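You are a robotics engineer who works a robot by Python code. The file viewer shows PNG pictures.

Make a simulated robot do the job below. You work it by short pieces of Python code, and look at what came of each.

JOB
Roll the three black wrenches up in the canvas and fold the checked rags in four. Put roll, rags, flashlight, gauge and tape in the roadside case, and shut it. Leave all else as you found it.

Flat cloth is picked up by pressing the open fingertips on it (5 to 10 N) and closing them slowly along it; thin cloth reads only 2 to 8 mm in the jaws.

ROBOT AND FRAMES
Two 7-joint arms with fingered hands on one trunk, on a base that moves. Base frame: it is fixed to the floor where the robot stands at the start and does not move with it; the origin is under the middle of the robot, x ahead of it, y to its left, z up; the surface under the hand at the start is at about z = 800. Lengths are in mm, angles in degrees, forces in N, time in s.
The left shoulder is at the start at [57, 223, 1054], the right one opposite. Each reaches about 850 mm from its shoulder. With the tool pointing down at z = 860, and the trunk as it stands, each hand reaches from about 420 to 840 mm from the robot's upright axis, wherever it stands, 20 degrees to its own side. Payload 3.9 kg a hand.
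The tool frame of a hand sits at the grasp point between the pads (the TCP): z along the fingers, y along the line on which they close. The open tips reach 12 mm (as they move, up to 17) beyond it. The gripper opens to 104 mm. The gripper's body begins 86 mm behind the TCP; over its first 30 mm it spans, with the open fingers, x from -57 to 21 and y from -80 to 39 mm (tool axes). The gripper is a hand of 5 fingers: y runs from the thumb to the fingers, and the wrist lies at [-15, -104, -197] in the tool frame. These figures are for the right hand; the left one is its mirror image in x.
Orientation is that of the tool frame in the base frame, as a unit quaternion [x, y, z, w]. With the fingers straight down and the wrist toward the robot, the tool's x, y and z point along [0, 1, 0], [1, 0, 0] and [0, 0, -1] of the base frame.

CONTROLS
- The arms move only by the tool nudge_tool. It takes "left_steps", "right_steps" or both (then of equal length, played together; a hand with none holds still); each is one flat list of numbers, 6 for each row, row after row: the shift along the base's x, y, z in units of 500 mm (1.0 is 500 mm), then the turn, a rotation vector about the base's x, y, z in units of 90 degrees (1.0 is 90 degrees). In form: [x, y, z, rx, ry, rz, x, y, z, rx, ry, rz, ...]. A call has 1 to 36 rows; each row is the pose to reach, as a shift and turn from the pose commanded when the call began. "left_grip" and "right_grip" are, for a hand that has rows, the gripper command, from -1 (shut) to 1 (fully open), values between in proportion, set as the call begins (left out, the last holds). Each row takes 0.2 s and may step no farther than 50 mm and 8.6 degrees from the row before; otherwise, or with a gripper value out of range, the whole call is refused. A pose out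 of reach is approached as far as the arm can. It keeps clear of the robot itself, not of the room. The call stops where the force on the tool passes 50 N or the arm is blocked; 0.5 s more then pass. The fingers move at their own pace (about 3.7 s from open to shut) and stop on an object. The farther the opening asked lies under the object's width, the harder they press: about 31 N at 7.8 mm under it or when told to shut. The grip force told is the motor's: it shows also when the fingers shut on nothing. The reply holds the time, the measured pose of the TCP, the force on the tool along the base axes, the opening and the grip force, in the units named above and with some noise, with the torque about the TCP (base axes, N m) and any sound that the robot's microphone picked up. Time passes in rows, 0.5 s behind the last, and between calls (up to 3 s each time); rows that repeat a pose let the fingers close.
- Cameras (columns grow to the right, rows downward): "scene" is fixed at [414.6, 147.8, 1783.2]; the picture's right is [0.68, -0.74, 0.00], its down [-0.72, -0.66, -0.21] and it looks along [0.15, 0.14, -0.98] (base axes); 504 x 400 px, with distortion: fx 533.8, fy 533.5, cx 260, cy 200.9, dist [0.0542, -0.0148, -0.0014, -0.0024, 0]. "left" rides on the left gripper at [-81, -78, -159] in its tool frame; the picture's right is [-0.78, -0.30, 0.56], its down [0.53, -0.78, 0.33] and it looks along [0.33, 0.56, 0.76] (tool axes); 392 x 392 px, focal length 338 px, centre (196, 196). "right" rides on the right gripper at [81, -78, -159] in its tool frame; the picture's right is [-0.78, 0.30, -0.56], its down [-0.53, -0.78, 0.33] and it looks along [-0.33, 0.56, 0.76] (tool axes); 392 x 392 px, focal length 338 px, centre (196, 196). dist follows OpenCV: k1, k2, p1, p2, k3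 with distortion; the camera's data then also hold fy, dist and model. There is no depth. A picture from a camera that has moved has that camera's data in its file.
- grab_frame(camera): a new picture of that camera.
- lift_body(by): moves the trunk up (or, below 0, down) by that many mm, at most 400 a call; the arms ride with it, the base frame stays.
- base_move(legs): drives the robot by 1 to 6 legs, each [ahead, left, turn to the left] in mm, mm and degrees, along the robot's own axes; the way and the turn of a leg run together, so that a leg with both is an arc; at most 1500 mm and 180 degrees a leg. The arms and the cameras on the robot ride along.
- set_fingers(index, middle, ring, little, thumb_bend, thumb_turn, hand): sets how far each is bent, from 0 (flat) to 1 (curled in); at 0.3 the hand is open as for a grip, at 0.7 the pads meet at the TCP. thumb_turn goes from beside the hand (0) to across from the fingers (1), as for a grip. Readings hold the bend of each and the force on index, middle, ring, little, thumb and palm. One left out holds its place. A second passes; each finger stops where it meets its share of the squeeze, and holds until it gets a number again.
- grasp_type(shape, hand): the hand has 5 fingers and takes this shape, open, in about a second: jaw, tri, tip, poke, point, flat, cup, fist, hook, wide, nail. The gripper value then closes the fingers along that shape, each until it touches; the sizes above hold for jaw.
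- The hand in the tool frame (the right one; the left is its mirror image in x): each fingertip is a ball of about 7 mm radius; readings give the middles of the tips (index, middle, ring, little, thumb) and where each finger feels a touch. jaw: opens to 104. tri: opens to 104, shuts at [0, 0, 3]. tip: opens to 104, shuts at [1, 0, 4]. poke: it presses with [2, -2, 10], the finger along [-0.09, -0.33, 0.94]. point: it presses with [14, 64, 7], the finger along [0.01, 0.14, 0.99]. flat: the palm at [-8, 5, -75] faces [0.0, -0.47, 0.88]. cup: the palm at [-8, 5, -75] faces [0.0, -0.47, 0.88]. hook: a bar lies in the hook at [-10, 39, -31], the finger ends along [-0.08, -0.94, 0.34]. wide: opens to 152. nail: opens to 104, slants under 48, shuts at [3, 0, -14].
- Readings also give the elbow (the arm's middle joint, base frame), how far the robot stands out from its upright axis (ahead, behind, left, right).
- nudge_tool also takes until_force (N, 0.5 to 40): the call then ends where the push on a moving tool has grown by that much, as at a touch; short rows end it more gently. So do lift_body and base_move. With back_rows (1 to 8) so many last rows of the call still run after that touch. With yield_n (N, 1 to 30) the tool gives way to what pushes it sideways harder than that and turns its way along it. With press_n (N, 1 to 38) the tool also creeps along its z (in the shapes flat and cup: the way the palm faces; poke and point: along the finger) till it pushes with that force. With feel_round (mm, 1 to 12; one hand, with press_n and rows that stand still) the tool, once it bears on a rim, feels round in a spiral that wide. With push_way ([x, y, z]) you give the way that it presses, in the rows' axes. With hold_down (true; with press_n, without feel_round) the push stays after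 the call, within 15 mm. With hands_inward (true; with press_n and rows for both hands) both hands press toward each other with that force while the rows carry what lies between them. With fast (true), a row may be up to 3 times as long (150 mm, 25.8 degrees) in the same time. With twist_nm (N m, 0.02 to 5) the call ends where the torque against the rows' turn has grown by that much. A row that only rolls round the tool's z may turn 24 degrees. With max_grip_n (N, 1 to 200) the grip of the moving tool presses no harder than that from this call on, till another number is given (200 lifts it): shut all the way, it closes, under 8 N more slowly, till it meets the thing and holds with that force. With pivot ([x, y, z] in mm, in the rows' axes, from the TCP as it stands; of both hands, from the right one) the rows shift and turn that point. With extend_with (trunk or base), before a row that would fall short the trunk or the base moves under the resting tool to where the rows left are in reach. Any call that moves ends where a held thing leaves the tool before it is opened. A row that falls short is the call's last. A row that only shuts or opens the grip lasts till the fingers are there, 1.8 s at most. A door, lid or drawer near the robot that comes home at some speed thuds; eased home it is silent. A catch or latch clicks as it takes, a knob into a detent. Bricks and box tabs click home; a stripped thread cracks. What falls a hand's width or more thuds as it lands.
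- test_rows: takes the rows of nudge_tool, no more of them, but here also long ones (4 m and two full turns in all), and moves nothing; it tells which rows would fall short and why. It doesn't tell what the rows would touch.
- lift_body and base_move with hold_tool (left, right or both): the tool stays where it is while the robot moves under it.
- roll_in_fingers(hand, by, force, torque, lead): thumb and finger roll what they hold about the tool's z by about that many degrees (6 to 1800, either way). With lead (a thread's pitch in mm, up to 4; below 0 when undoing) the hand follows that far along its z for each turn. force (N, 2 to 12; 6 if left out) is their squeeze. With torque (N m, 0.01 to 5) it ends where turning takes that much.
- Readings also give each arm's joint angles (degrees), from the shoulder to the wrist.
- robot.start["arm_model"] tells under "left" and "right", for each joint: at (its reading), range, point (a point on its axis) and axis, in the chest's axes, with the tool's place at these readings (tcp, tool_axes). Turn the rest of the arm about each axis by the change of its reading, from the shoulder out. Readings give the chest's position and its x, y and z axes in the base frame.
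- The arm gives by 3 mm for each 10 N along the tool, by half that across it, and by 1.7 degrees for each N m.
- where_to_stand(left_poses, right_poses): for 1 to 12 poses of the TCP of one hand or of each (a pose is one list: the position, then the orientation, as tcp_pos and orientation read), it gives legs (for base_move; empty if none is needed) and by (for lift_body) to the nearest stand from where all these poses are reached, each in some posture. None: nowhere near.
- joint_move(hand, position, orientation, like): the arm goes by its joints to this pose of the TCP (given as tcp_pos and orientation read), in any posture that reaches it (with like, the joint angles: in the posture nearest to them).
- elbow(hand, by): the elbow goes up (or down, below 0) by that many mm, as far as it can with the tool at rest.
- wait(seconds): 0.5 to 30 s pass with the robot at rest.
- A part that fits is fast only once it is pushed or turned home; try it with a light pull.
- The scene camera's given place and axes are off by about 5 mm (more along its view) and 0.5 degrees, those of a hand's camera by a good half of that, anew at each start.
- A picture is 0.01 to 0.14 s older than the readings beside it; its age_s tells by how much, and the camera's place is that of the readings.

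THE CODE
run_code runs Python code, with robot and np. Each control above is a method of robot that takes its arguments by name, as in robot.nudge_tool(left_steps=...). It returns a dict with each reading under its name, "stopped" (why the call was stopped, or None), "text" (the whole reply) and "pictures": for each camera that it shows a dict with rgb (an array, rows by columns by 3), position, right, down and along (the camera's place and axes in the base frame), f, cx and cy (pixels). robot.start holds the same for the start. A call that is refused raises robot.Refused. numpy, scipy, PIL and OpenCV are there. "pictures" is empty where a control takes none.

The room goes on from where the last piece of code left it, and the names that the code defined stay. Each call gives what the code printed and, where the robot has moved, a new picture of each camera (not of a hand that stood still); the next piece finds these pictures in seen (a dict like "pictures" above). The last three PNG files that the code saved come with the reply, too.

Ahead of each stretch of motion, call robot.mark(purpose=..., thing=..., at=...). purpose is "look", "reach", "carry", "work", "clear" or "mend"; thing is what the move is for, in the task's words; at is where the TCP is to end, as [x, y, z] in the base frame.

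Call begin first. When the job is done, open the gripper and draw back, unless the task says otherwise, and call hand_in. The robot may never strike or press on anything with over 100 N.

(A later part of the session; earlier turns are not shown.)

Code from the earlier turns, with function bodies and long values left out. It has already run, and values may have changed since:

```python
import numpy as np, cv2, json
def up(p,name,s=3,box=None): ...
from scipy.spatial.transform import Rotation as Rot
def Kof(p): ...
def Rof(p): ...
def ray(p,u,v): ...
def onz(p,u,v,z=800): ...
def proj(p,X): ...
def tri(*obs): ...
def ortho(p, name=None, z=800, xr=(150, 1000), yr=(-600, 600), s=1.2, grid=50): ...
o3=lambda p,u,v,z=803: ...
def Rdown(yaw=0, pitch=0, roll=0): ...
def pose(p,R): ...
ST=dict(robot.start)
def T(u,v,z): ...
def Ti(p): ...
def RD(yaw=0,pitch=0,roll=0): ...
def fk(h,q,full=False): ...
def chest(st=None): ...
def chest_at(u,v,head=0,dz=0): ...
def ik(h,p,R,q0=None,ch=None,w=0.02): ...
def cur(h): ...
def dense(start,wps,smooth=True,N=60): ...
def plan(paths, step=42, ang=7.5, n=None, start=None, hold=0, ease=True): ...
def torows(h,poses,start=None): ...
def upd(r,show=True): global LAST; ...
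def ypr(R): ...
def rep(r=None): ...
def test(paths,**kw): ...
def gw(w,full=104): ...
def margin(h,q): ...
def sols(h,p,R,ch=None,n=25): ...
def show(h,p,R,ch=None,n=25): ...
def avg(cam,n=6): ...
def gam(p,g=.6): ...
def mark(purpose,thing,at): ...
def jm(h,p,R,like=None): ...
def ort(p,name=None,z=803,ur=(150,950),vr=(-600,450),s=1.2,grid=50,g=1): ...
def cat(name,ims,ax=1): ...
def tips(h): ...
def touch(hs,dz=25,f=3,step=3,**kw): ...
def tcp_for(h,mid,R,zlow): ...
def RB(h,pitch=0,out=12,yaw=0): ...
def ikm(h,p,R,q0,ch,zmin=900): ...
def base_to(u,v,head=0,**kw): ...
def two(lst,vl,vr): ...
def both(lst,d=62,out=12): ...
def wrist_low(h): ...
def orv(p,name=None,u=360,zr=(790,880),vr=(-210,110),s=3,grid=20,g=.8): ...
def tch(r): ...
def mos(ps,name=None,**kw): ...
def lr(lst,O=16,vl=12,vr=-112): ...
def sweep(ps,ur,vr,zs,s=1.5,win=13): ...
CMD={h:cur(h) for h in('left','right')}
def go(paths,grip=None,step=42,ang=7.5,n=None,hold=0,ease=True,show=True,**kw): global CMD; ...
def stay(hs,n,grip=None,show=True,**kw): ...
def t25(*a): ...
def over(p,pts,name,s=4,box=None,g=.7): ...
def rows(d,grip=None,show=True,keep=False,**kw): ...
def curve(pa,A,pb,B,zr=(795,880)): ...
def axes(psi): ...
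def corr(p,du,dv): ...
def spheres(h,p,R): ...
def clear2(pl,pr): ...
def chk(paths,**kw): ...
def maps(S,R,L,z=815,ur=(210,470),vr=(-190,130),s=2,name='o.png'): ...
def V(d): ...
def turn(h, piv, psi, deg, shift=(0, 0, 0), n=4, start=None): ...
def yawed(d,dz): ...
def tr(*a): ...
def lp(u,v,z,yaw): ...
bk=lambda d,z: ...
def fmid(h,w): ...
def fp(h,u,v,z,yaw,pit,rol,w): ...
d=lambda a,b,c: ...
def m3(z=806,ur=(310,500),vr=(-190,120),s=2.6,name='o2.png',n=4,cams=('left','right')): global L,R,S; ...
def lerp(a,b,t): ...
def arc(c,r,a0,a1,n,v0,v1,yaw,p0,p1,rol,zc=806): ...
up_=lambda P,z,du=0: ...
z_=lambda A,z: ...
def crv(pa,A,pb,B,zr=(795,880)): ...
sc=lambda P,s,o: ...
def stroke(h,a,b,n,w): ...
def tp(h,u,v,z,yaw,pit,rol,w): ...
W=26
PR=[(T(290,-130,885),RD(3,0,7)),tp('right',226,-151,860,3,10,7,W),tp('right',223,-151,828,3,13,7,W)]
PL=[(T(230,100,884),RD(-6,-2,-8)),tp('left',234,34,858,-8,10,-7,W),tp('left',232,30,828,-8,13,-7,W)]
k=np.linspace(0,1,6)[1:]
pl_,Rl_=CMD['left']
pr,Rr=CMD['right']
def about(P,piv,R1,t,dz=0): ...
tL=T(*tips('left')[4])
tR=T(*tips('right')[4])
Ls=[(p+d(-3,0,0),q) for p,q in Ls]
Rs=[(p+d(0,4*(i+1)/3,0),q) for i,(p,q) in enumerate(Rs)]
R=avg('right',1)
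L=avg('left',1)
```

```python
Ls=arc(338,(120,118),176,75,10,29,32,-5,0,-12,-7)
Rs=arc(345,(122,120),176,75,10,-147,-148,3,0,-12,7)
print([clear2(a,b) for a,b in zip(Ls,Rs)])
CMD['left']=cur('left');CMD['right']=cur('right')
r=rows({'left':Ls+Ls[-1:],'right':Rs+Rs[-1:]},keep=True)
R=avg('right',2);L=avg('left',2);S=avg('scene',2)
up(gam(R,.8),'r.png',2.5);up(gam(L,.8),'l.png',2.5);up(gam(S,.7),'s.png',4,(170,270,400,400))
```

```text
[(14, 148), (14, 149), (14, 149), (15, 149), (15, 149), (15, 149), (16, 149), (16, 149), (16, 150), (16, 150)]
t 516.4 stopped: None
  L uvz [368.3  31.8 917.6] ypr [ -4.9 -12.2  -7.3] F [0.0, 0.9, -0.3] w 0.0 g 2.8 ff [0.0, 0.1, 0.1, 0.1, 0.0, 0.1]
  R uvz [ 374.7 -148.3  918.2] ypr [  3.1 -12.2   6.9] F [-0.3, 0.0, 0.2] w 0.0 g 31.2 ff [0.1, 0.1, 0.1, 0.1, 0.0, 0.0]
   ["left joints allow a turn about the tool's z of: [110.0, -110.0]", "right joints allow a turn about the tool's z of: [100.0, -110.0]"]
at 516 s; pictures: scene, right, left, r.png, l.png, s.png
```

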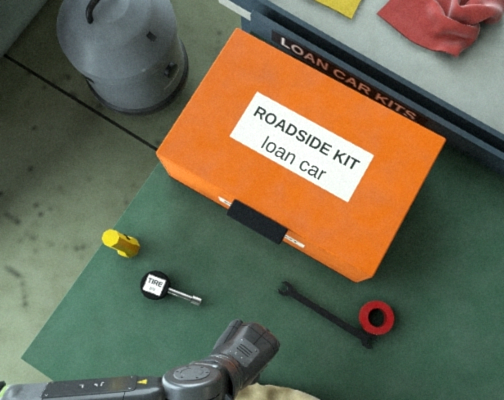

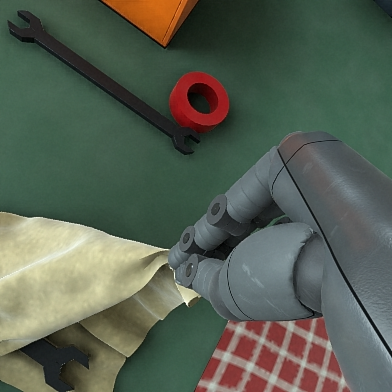

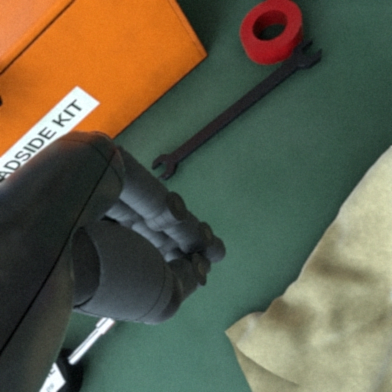

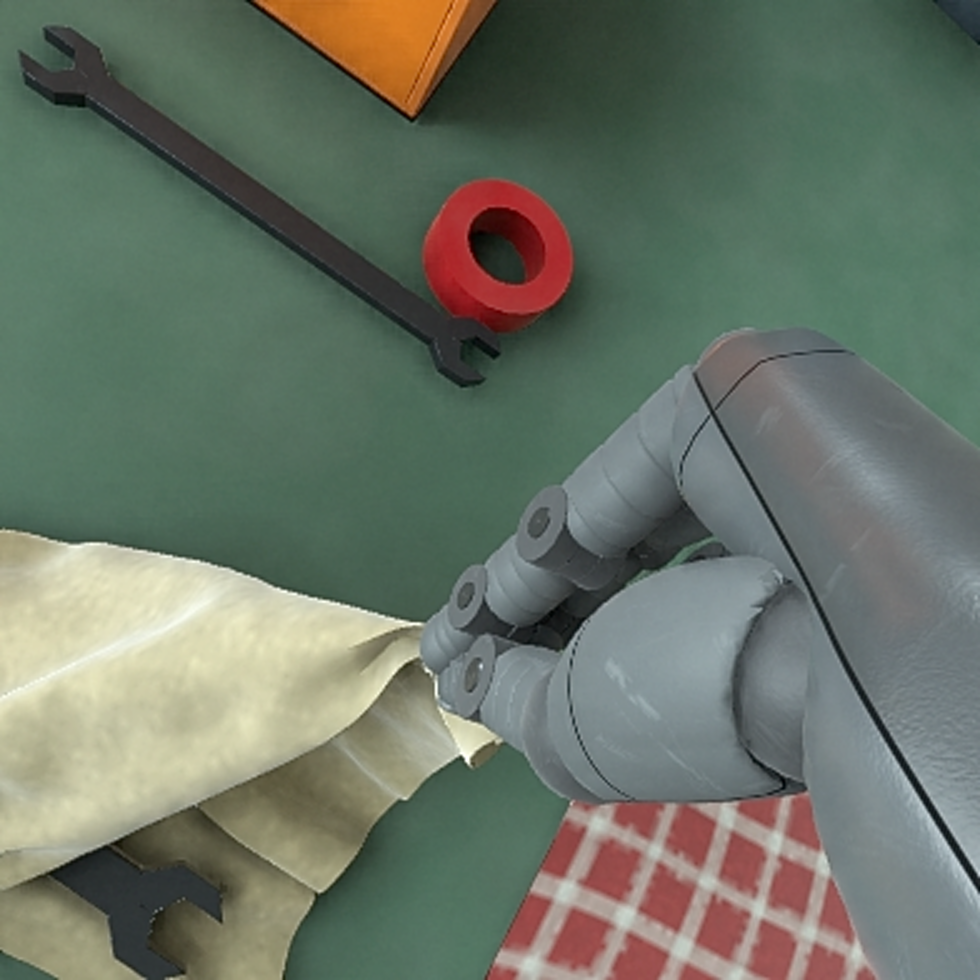

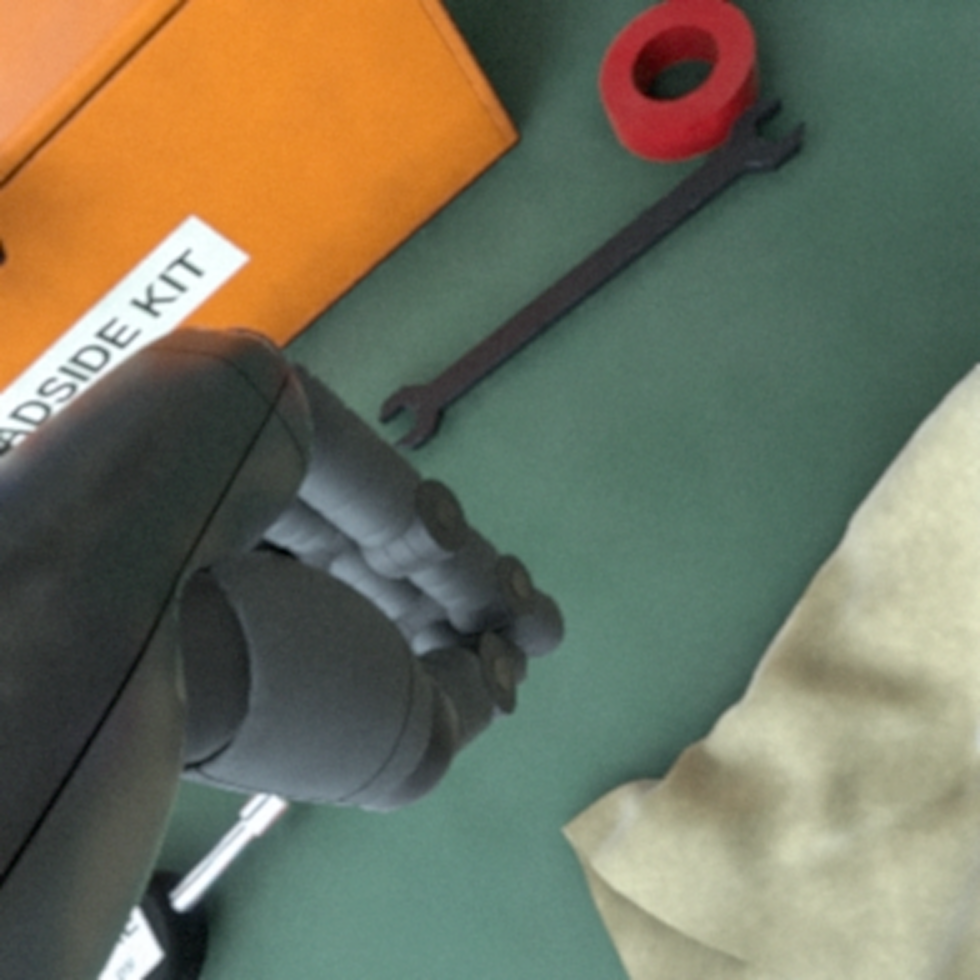

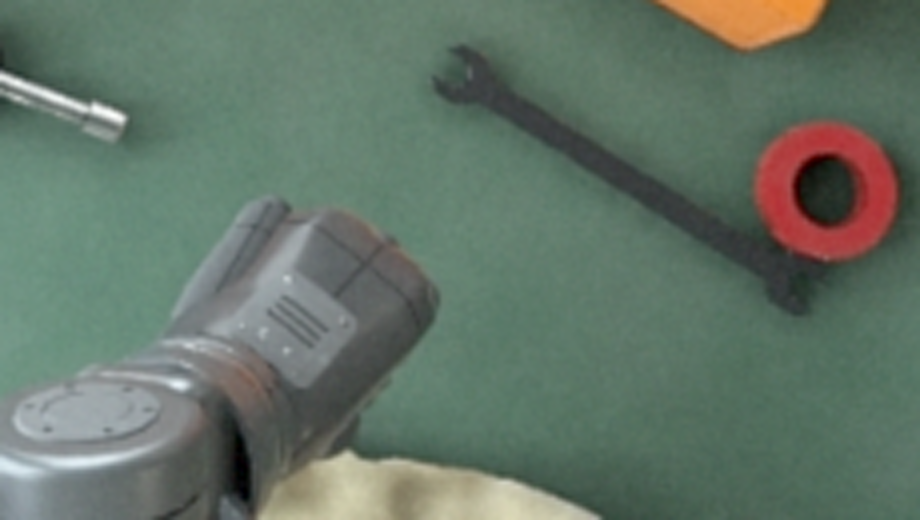

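```python
PL=[(T(300,70,925),RD(-6,-10,-7)),(T(228,80,895),RD(-8,-8,-6))]
mark('mend','canvas',T(220,50,813))
r=go({'left':PL},grip={'left':gw(40)},step=36)
R74,L74=avg('right',3),avg('left',5)
up(gam(L74,.8),'l.png',2.5)
ort(L74,'o2.png',z=806,ur=(170,380),vr=(-190,120),s=3,g=.75,grid=20)
```

```text
t 518.1 stopped: None
  L uvz [228.3  80.4 894.9] ypr [-7.8 -7.9 -6. ] F [-0.4, 1.1, 0.3] w 38.9 g 0.1 ff [0.1, 0.0, 0.0, 0.0, 0.0, 0.1]
  R uvz [ 375.6 -148.5  918.4] ypr [  3.  -12.3   6.9] F [-0.2, -0.1, -0.1] w 0.0 g 30.9 ff [0.1, 0.0, 0.0, 0.0, 0.0, 0.1]
   ["left joints allow a turn about the tool's z of: [220.0, -140.0]"]
at 518 s; pictures: scene, left, l.png, o2.png
```

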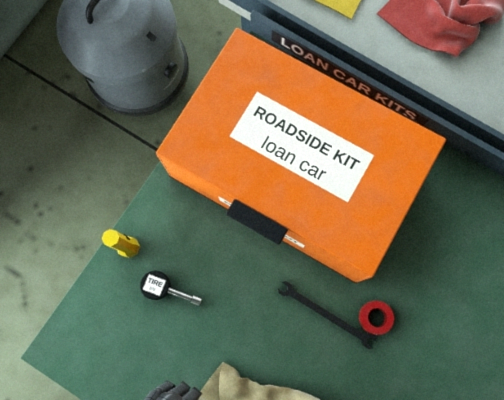

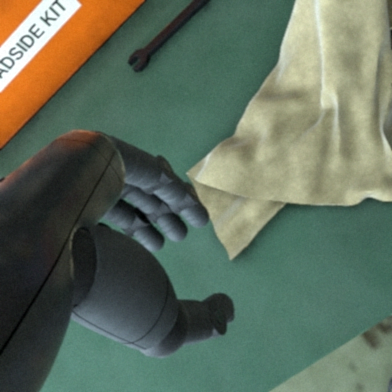

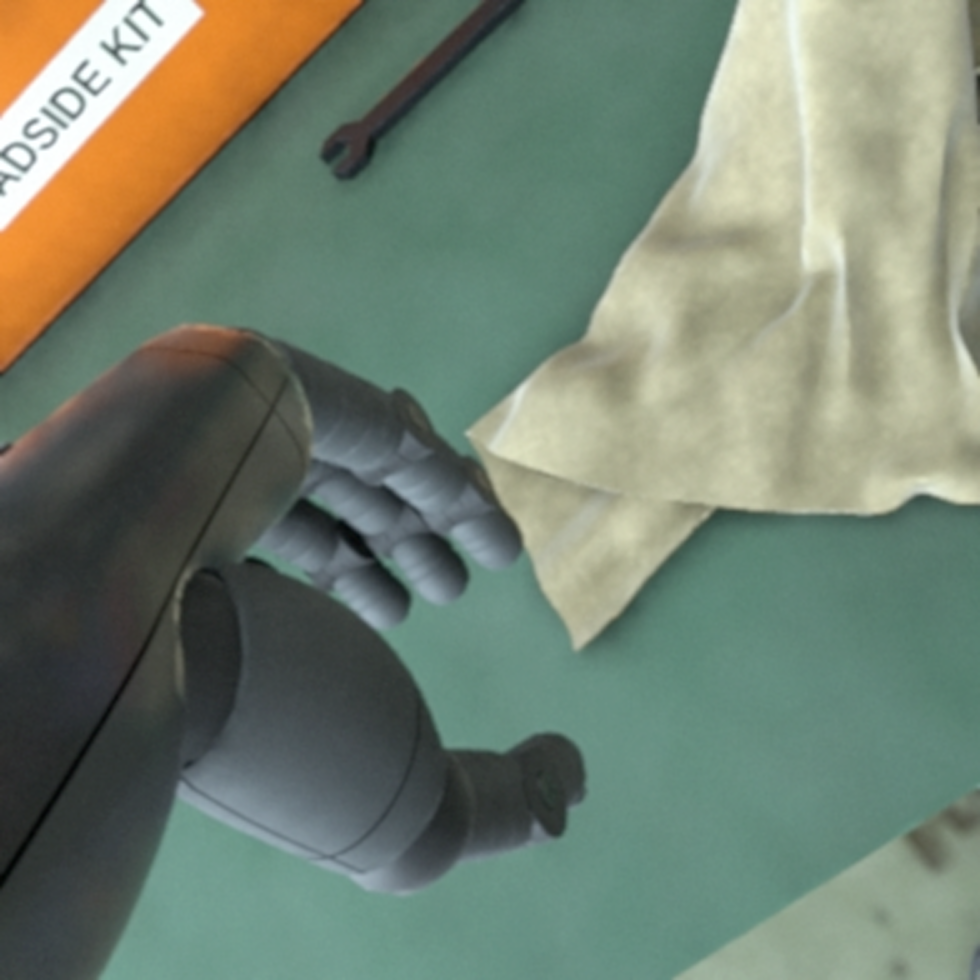

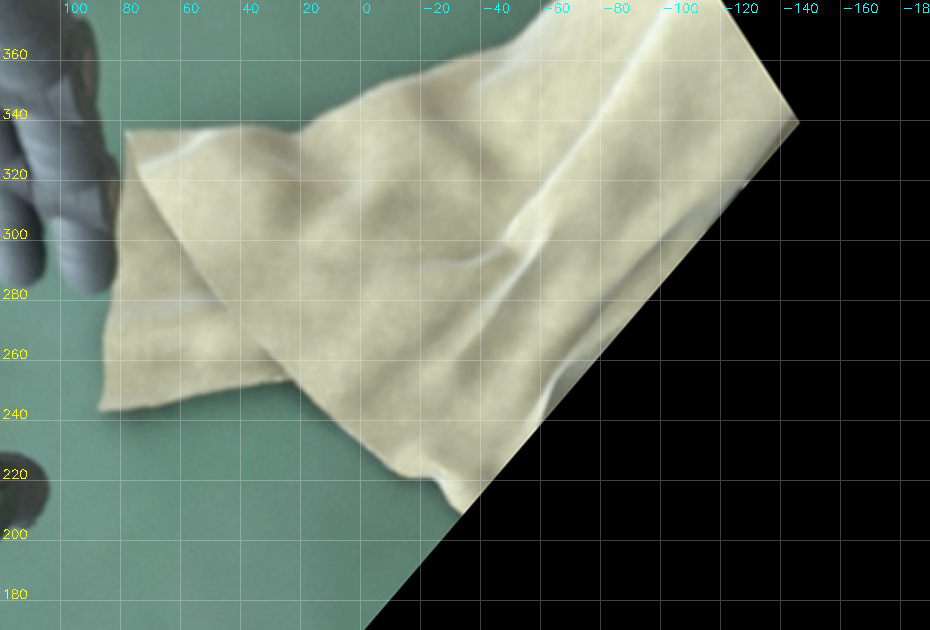

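```python
PL=[(T(222,20,880),RD(8,-4,-4)),(T(222,-24,850),RD(22,-1,-3))]
chk({'left':PL},step=30)
r=go({'left':PL},step=30)
print(tips('left').round(1).tolist())
L74=avg('left',5)
up(gam(L74,.8),'l.png',2.5)
ort(L74,'o2.png',z=806,ur=(150,340),vr=(-160,80),s=3.5,g=.75,grid=20)
```

```text
cam/body clearance [(143, 206), (131, 190), (123, 175), (120, 162), (121, 151), (119, 147)]
6 rows: every row is in reach
t 519.6 stopped: None
  L uvz [222.  -25.  850.2] ypr [21.7 -0.9 -2.6] F [-0.2, 0.8, 0.1] w 38.2 g 0.0 ff [0.0, 0.0, 0.0, 0.1, 0.1, 0.0]
  R uvz [ 375.5 -149.2  918.3] ypr [  3.1 -12.2   6.9] F [-0.3, 0.2, -0.2] w 0.0 g 31.3 ff [0.0, 0.1, 0.0, 0.1, 0.1, 0.1]
   ["left joints allow a turn about the tool's z of: [80.0, -100.0]"]
[[249.1, -21.4, 845.6], [243.3, -5.0, 845.6], [238.2, 10.3, 847.9], [234.6, 25.7, 859.9], [196.4, -34.6, 847.7]]
at 520 s; pictures: scene, left, l.png, o2.png
```

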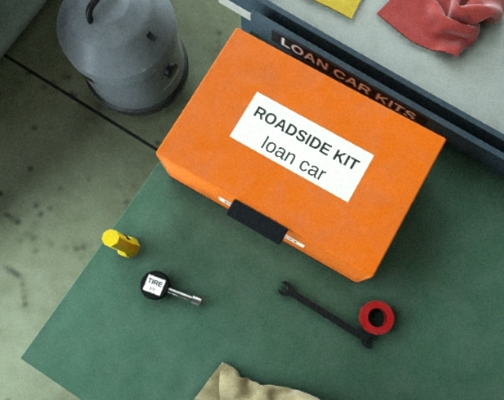

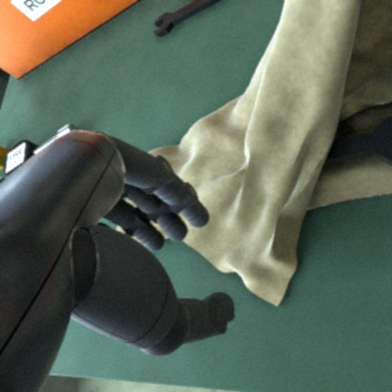

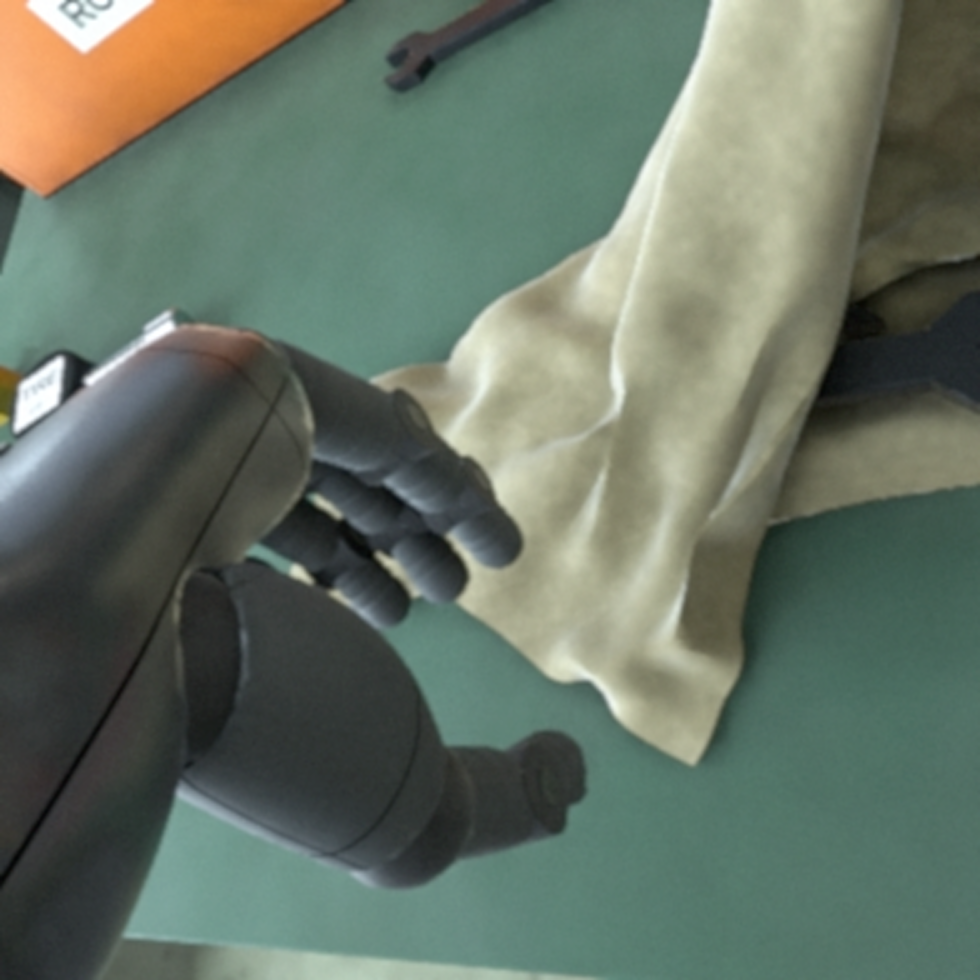

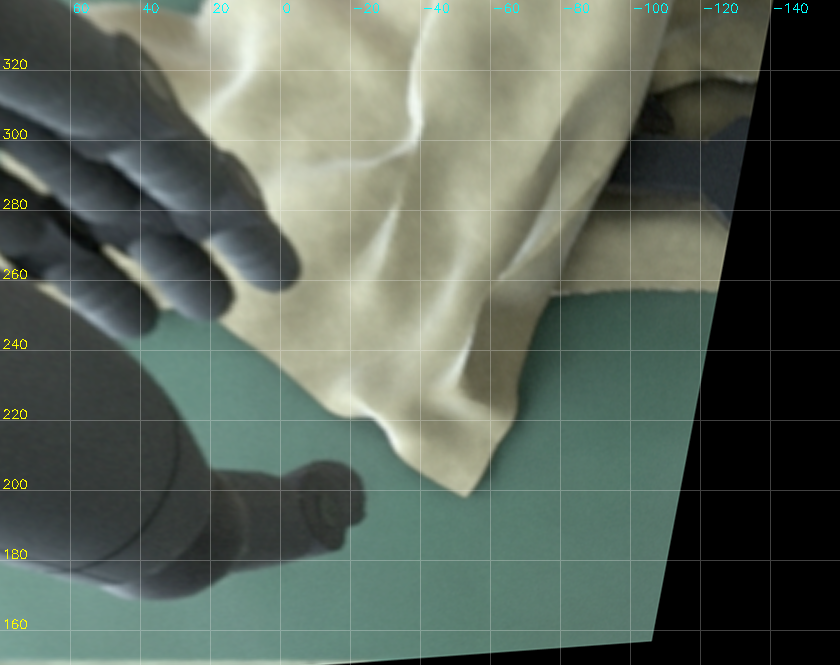

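```python
aL=(T(225.5,-42,816),RD(19,-1,-3))
r=go({'left':[(aL[0]+[0,0,16],aL[1]),aL]},grip={'left':gw(32)},step=14,show=False)
pl_,Rl_=cur('left')
r=rows({'left':[(pl_+d(0,0,z),Rl_) for z in (-2,-3.5)]},show=False)
r=stay('left',2,None,press_n=7,show=False)
print(tips('left').round(1).tolist(),ST['left_ft_force'])
r=stay('left',7,-1,press_n=7,max_grip_n=200)
L=avg('left',2)
up(gam(L,.8),'l.png',2.5)
```

```text
[[249.1, -39.4, 809.1], [244.0, -24.3, 808.9], [239.5, -8.4, 809.4], [235.8, 8.1, 821.9], [204.1, -49.6, 810.3]] [-0.1, 1.4, 6.4]
t 525.7 stopped: None
  L uvz [225.9 -42.2 812.5] ypr [19.3 -0.9 -3. ] F [-1.6, 0.7, 7.3] w 0.0 g 30.8 ff [0.0, 0.0, 0.1, 0.0, 0.0, 0.1]
  R uvz [ 375.2 -149.2  918.3] ypr [  3.1 -12.2   6.9] F [-0.4, 0.0, -0.2] w 0.0 g 30.9 ff [0.1, 0.0, 0.0, 0.1, 0.1, 0.1]
   ["left joints allow a turn about the tool's z of: [80.0, -90.0]"]
at 526 s; pictures: scene, left, l.png
```

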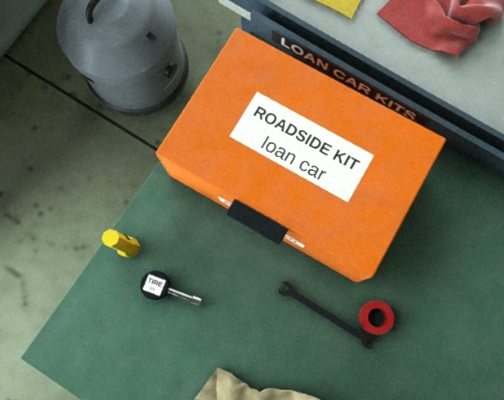

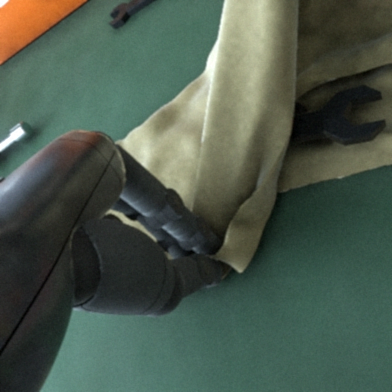

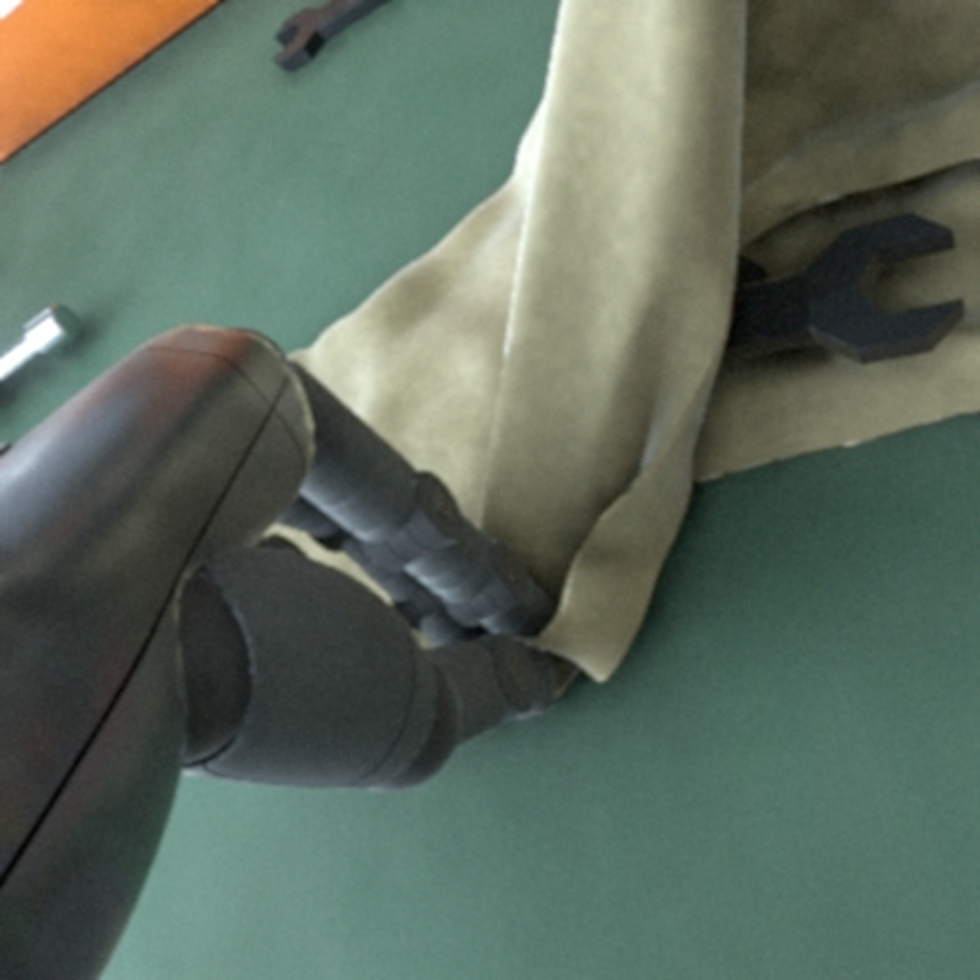

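```python
pr,Rr=cur('right')
PL=[(T(238,-40,838),RD(17,-2,-4)),(T(282,-8,885),RD(8,-6,-6)),(T(335,36,912),RD(0,-10,-7)),(T(378,52,912),RD(-2,-12,-6)),(T(420,54,884),RD(-2,-14,-6)),(T(448,54,848),RD(-2,-16,-6)),(T(458,54,822),RD(-2,-16,-6))]
PR=[(pr,Rr),(pr,Rr),(pr,Rr),(T(385,-150,912),RD(3,-12,6)),(T(422,-150,884),RD(3,-14,6)),(T(446,-150,848),RD(3,-16,6)),(T(455,-150,822),RD(3,-16,6))]
chk({'left':PL,'right':PR},step=22)
mark('mend','canvas',PL[-1][0])
r=go({'left':PL,'right':PR},step=22,hold=1)
m3(z=806,cams=('scene','left','right'),s=1.8,ur=(230,530),n=2)
```

```text
cam/body clearance [(112, 133), (105, 125), (93, 122), (73, 125), (56, 130), (42, 136), (33, 146), (29, 158), (28, 165), (28, 171), (30, 174), (30, 175), (30, 175), (30, 174), (30, 174), (30, 174), (30, 174)]
17 rows: every row is in reach
t 529.6 stopped: None
  L uvz [457.5  54.9 818.5] ypr [ -2.4 -16.3  -6.2] F [-0.4, 1.0, 0.1] w 0.0 g 30.8 ff [0.1, 0.0, 0.0, 0.0, 0.0, 0.0]
  R uvz [ 455.5 -149.6  821.6] ypr [  2.8 -16.2   6. ] F [0.0, -0.1, 0.1] w 0.0 g 30.7 ff [0.0, 0.0, 0.0, 0.0, 0.0, 0.0]
   ["left joints allow a turn about the tool's z of: [50.0, -60.0]", "right joints allow a turn about the tool's z of: [60.0, -50.0]"]
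at 530 s; pictures: scene, right, left, o2.png
```

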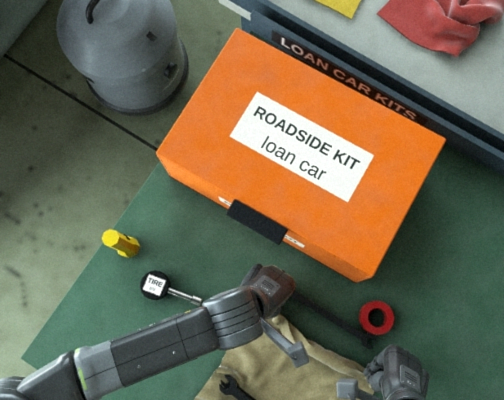

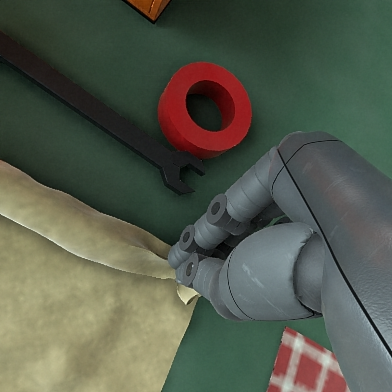

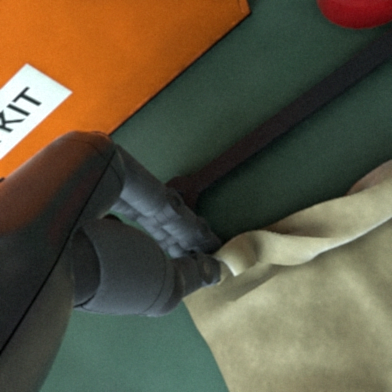

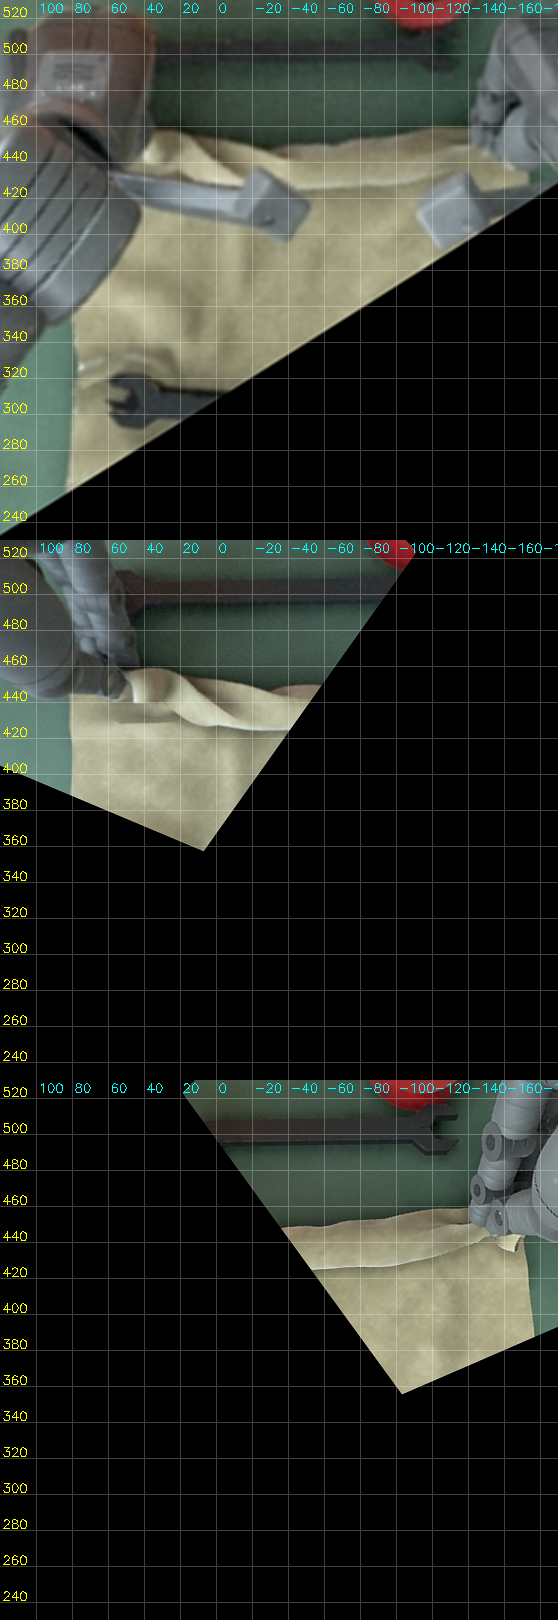

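```python
pl_,Rl_=cur('left');pr,Rr=cur('right')
r=rows({'left':[(pl_+d(a,0,z),Rl_) for a,z in ((6,0),(11,0))],'right':[(pr+d(a,0,z),Rr) for a,z in ((6,-2),(11,-3))]},show=False)
pl_,Rl_=CMD['left'];pr,Rr=CMD['right']
k=((0,2),(0,5),(0,9),(0,14))
r=rows({'left':[(pl_+d(a,0,z),Rl_) for a,z in k],'right':[(pr+d(a,0,z),Rr) for a,z in k]},grip={'left':gw(30),'right':gw(30)},keep=True,show=False)
paths={'left':[(pl_+d(-4,0,45),Rl_),(T(310,95,900),RD(-4,-16,-7))],'right':[(pr+d(-4,0,45),Rr),(T(310,-165,900),RD(4,-16,7))]}
mark('clear','canvas',paths['right'][-1][0])
r=go(paths,step=34)
m3(z=806,cams=('scene','left','right'),s=1.7,ur=(220,530),n=4)
up(gam(R,.7),'r.png',2.5);up(gam(L,.7),'l.png',2.5)
```

```text
t 534.4 stopped: None
  L uvz [310.3  95.5 899.3] ypr [ -3.6 -16.   -7. ] F [-0.2, 1.0, 0.2] w 32.3 g 0.0 ff [0.0, 0.0, 0.1, 0.0, 0.0, 0.1]
  R uvz [ 310.2 -165.2  899.3] ypr [  4.  -15.9   7.1] F [0.0, -0.1, 0.0] w 31.3 g 0.1 ff [0.0, 0.0, 0.0, 0.0, 0.0, 0.0]
   ["left joints allow a turn about the tool's z of: [130.0, -130.0]", "right joints allow a turn about the tool's z of: [120.0, -130.0]"]
at 534 s; pictures: scene, right, left, o2.png, r.png, l.png
```

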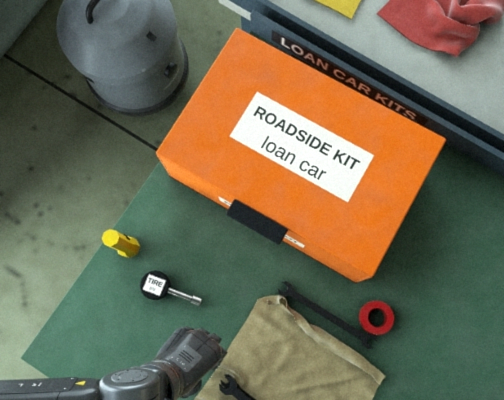

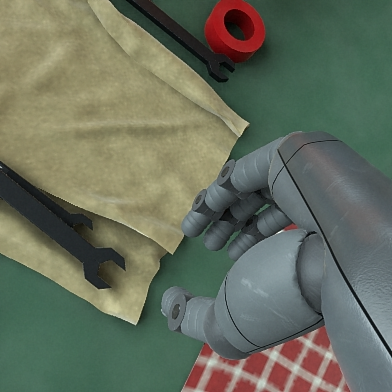

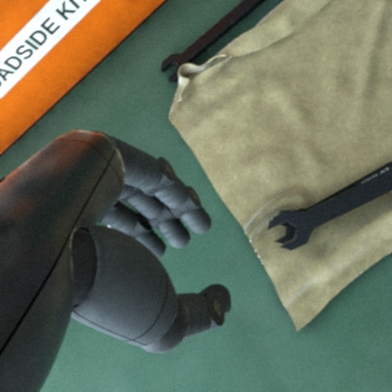

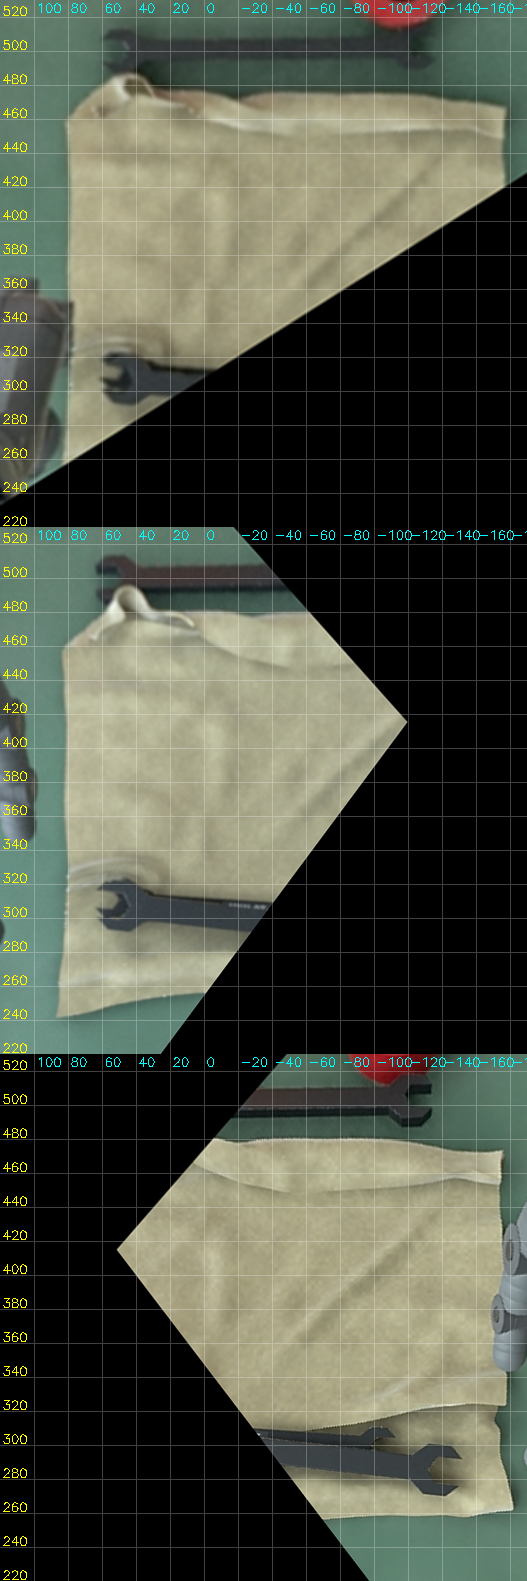

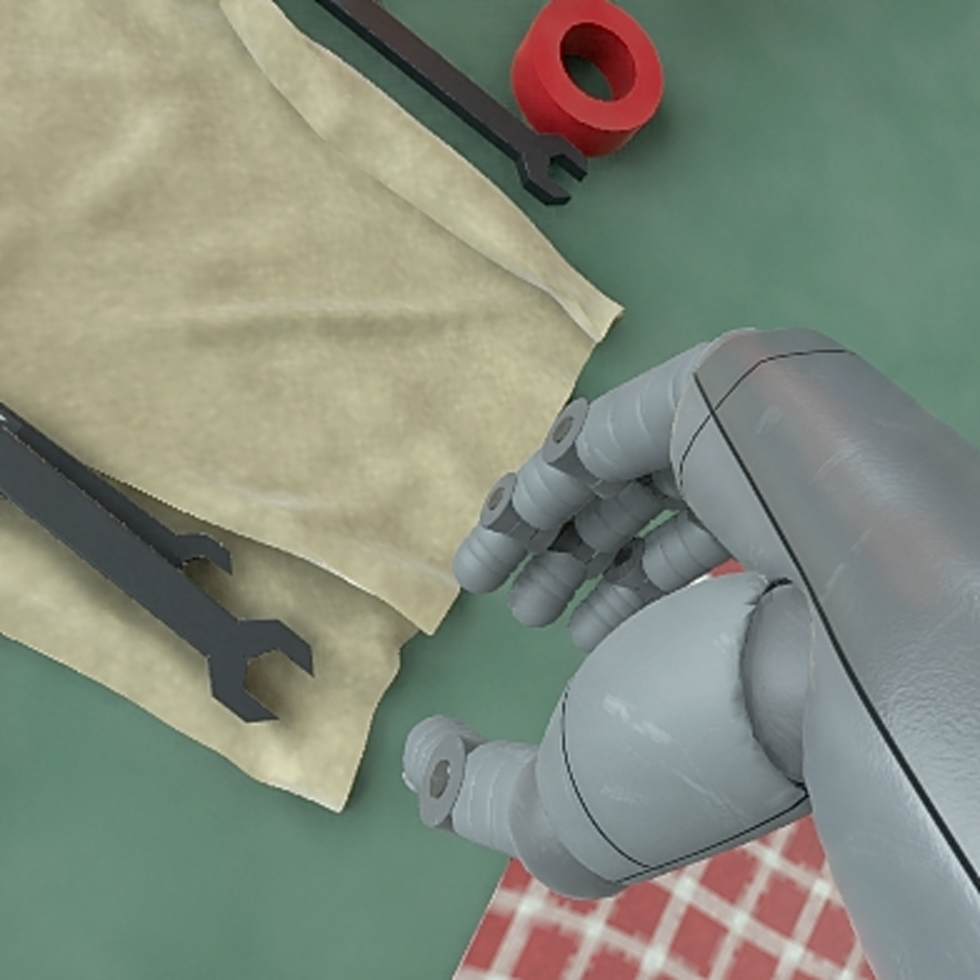

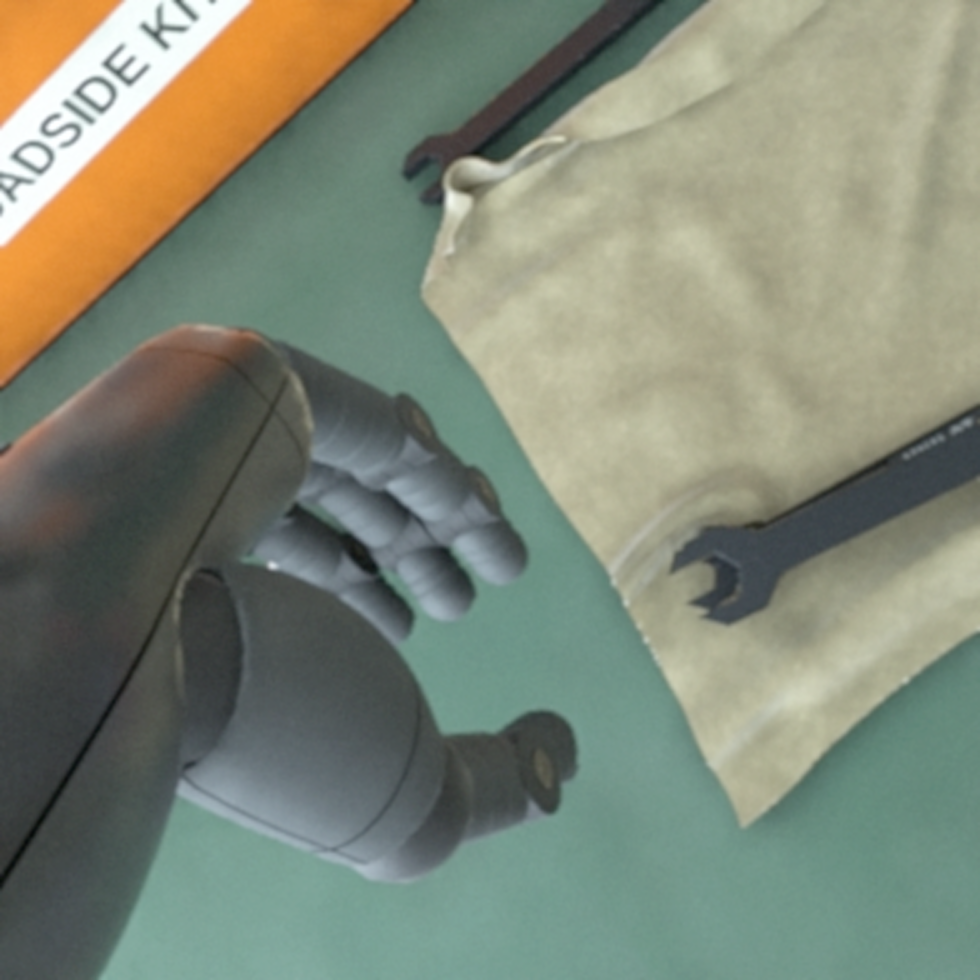

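```python
import inspect
m3(803,(200,600),(-260,200),2.0,'a.png',4)
up(S,'s.png',2.5)
```

```text
at 534 s; pictures: a.png, s.png
```

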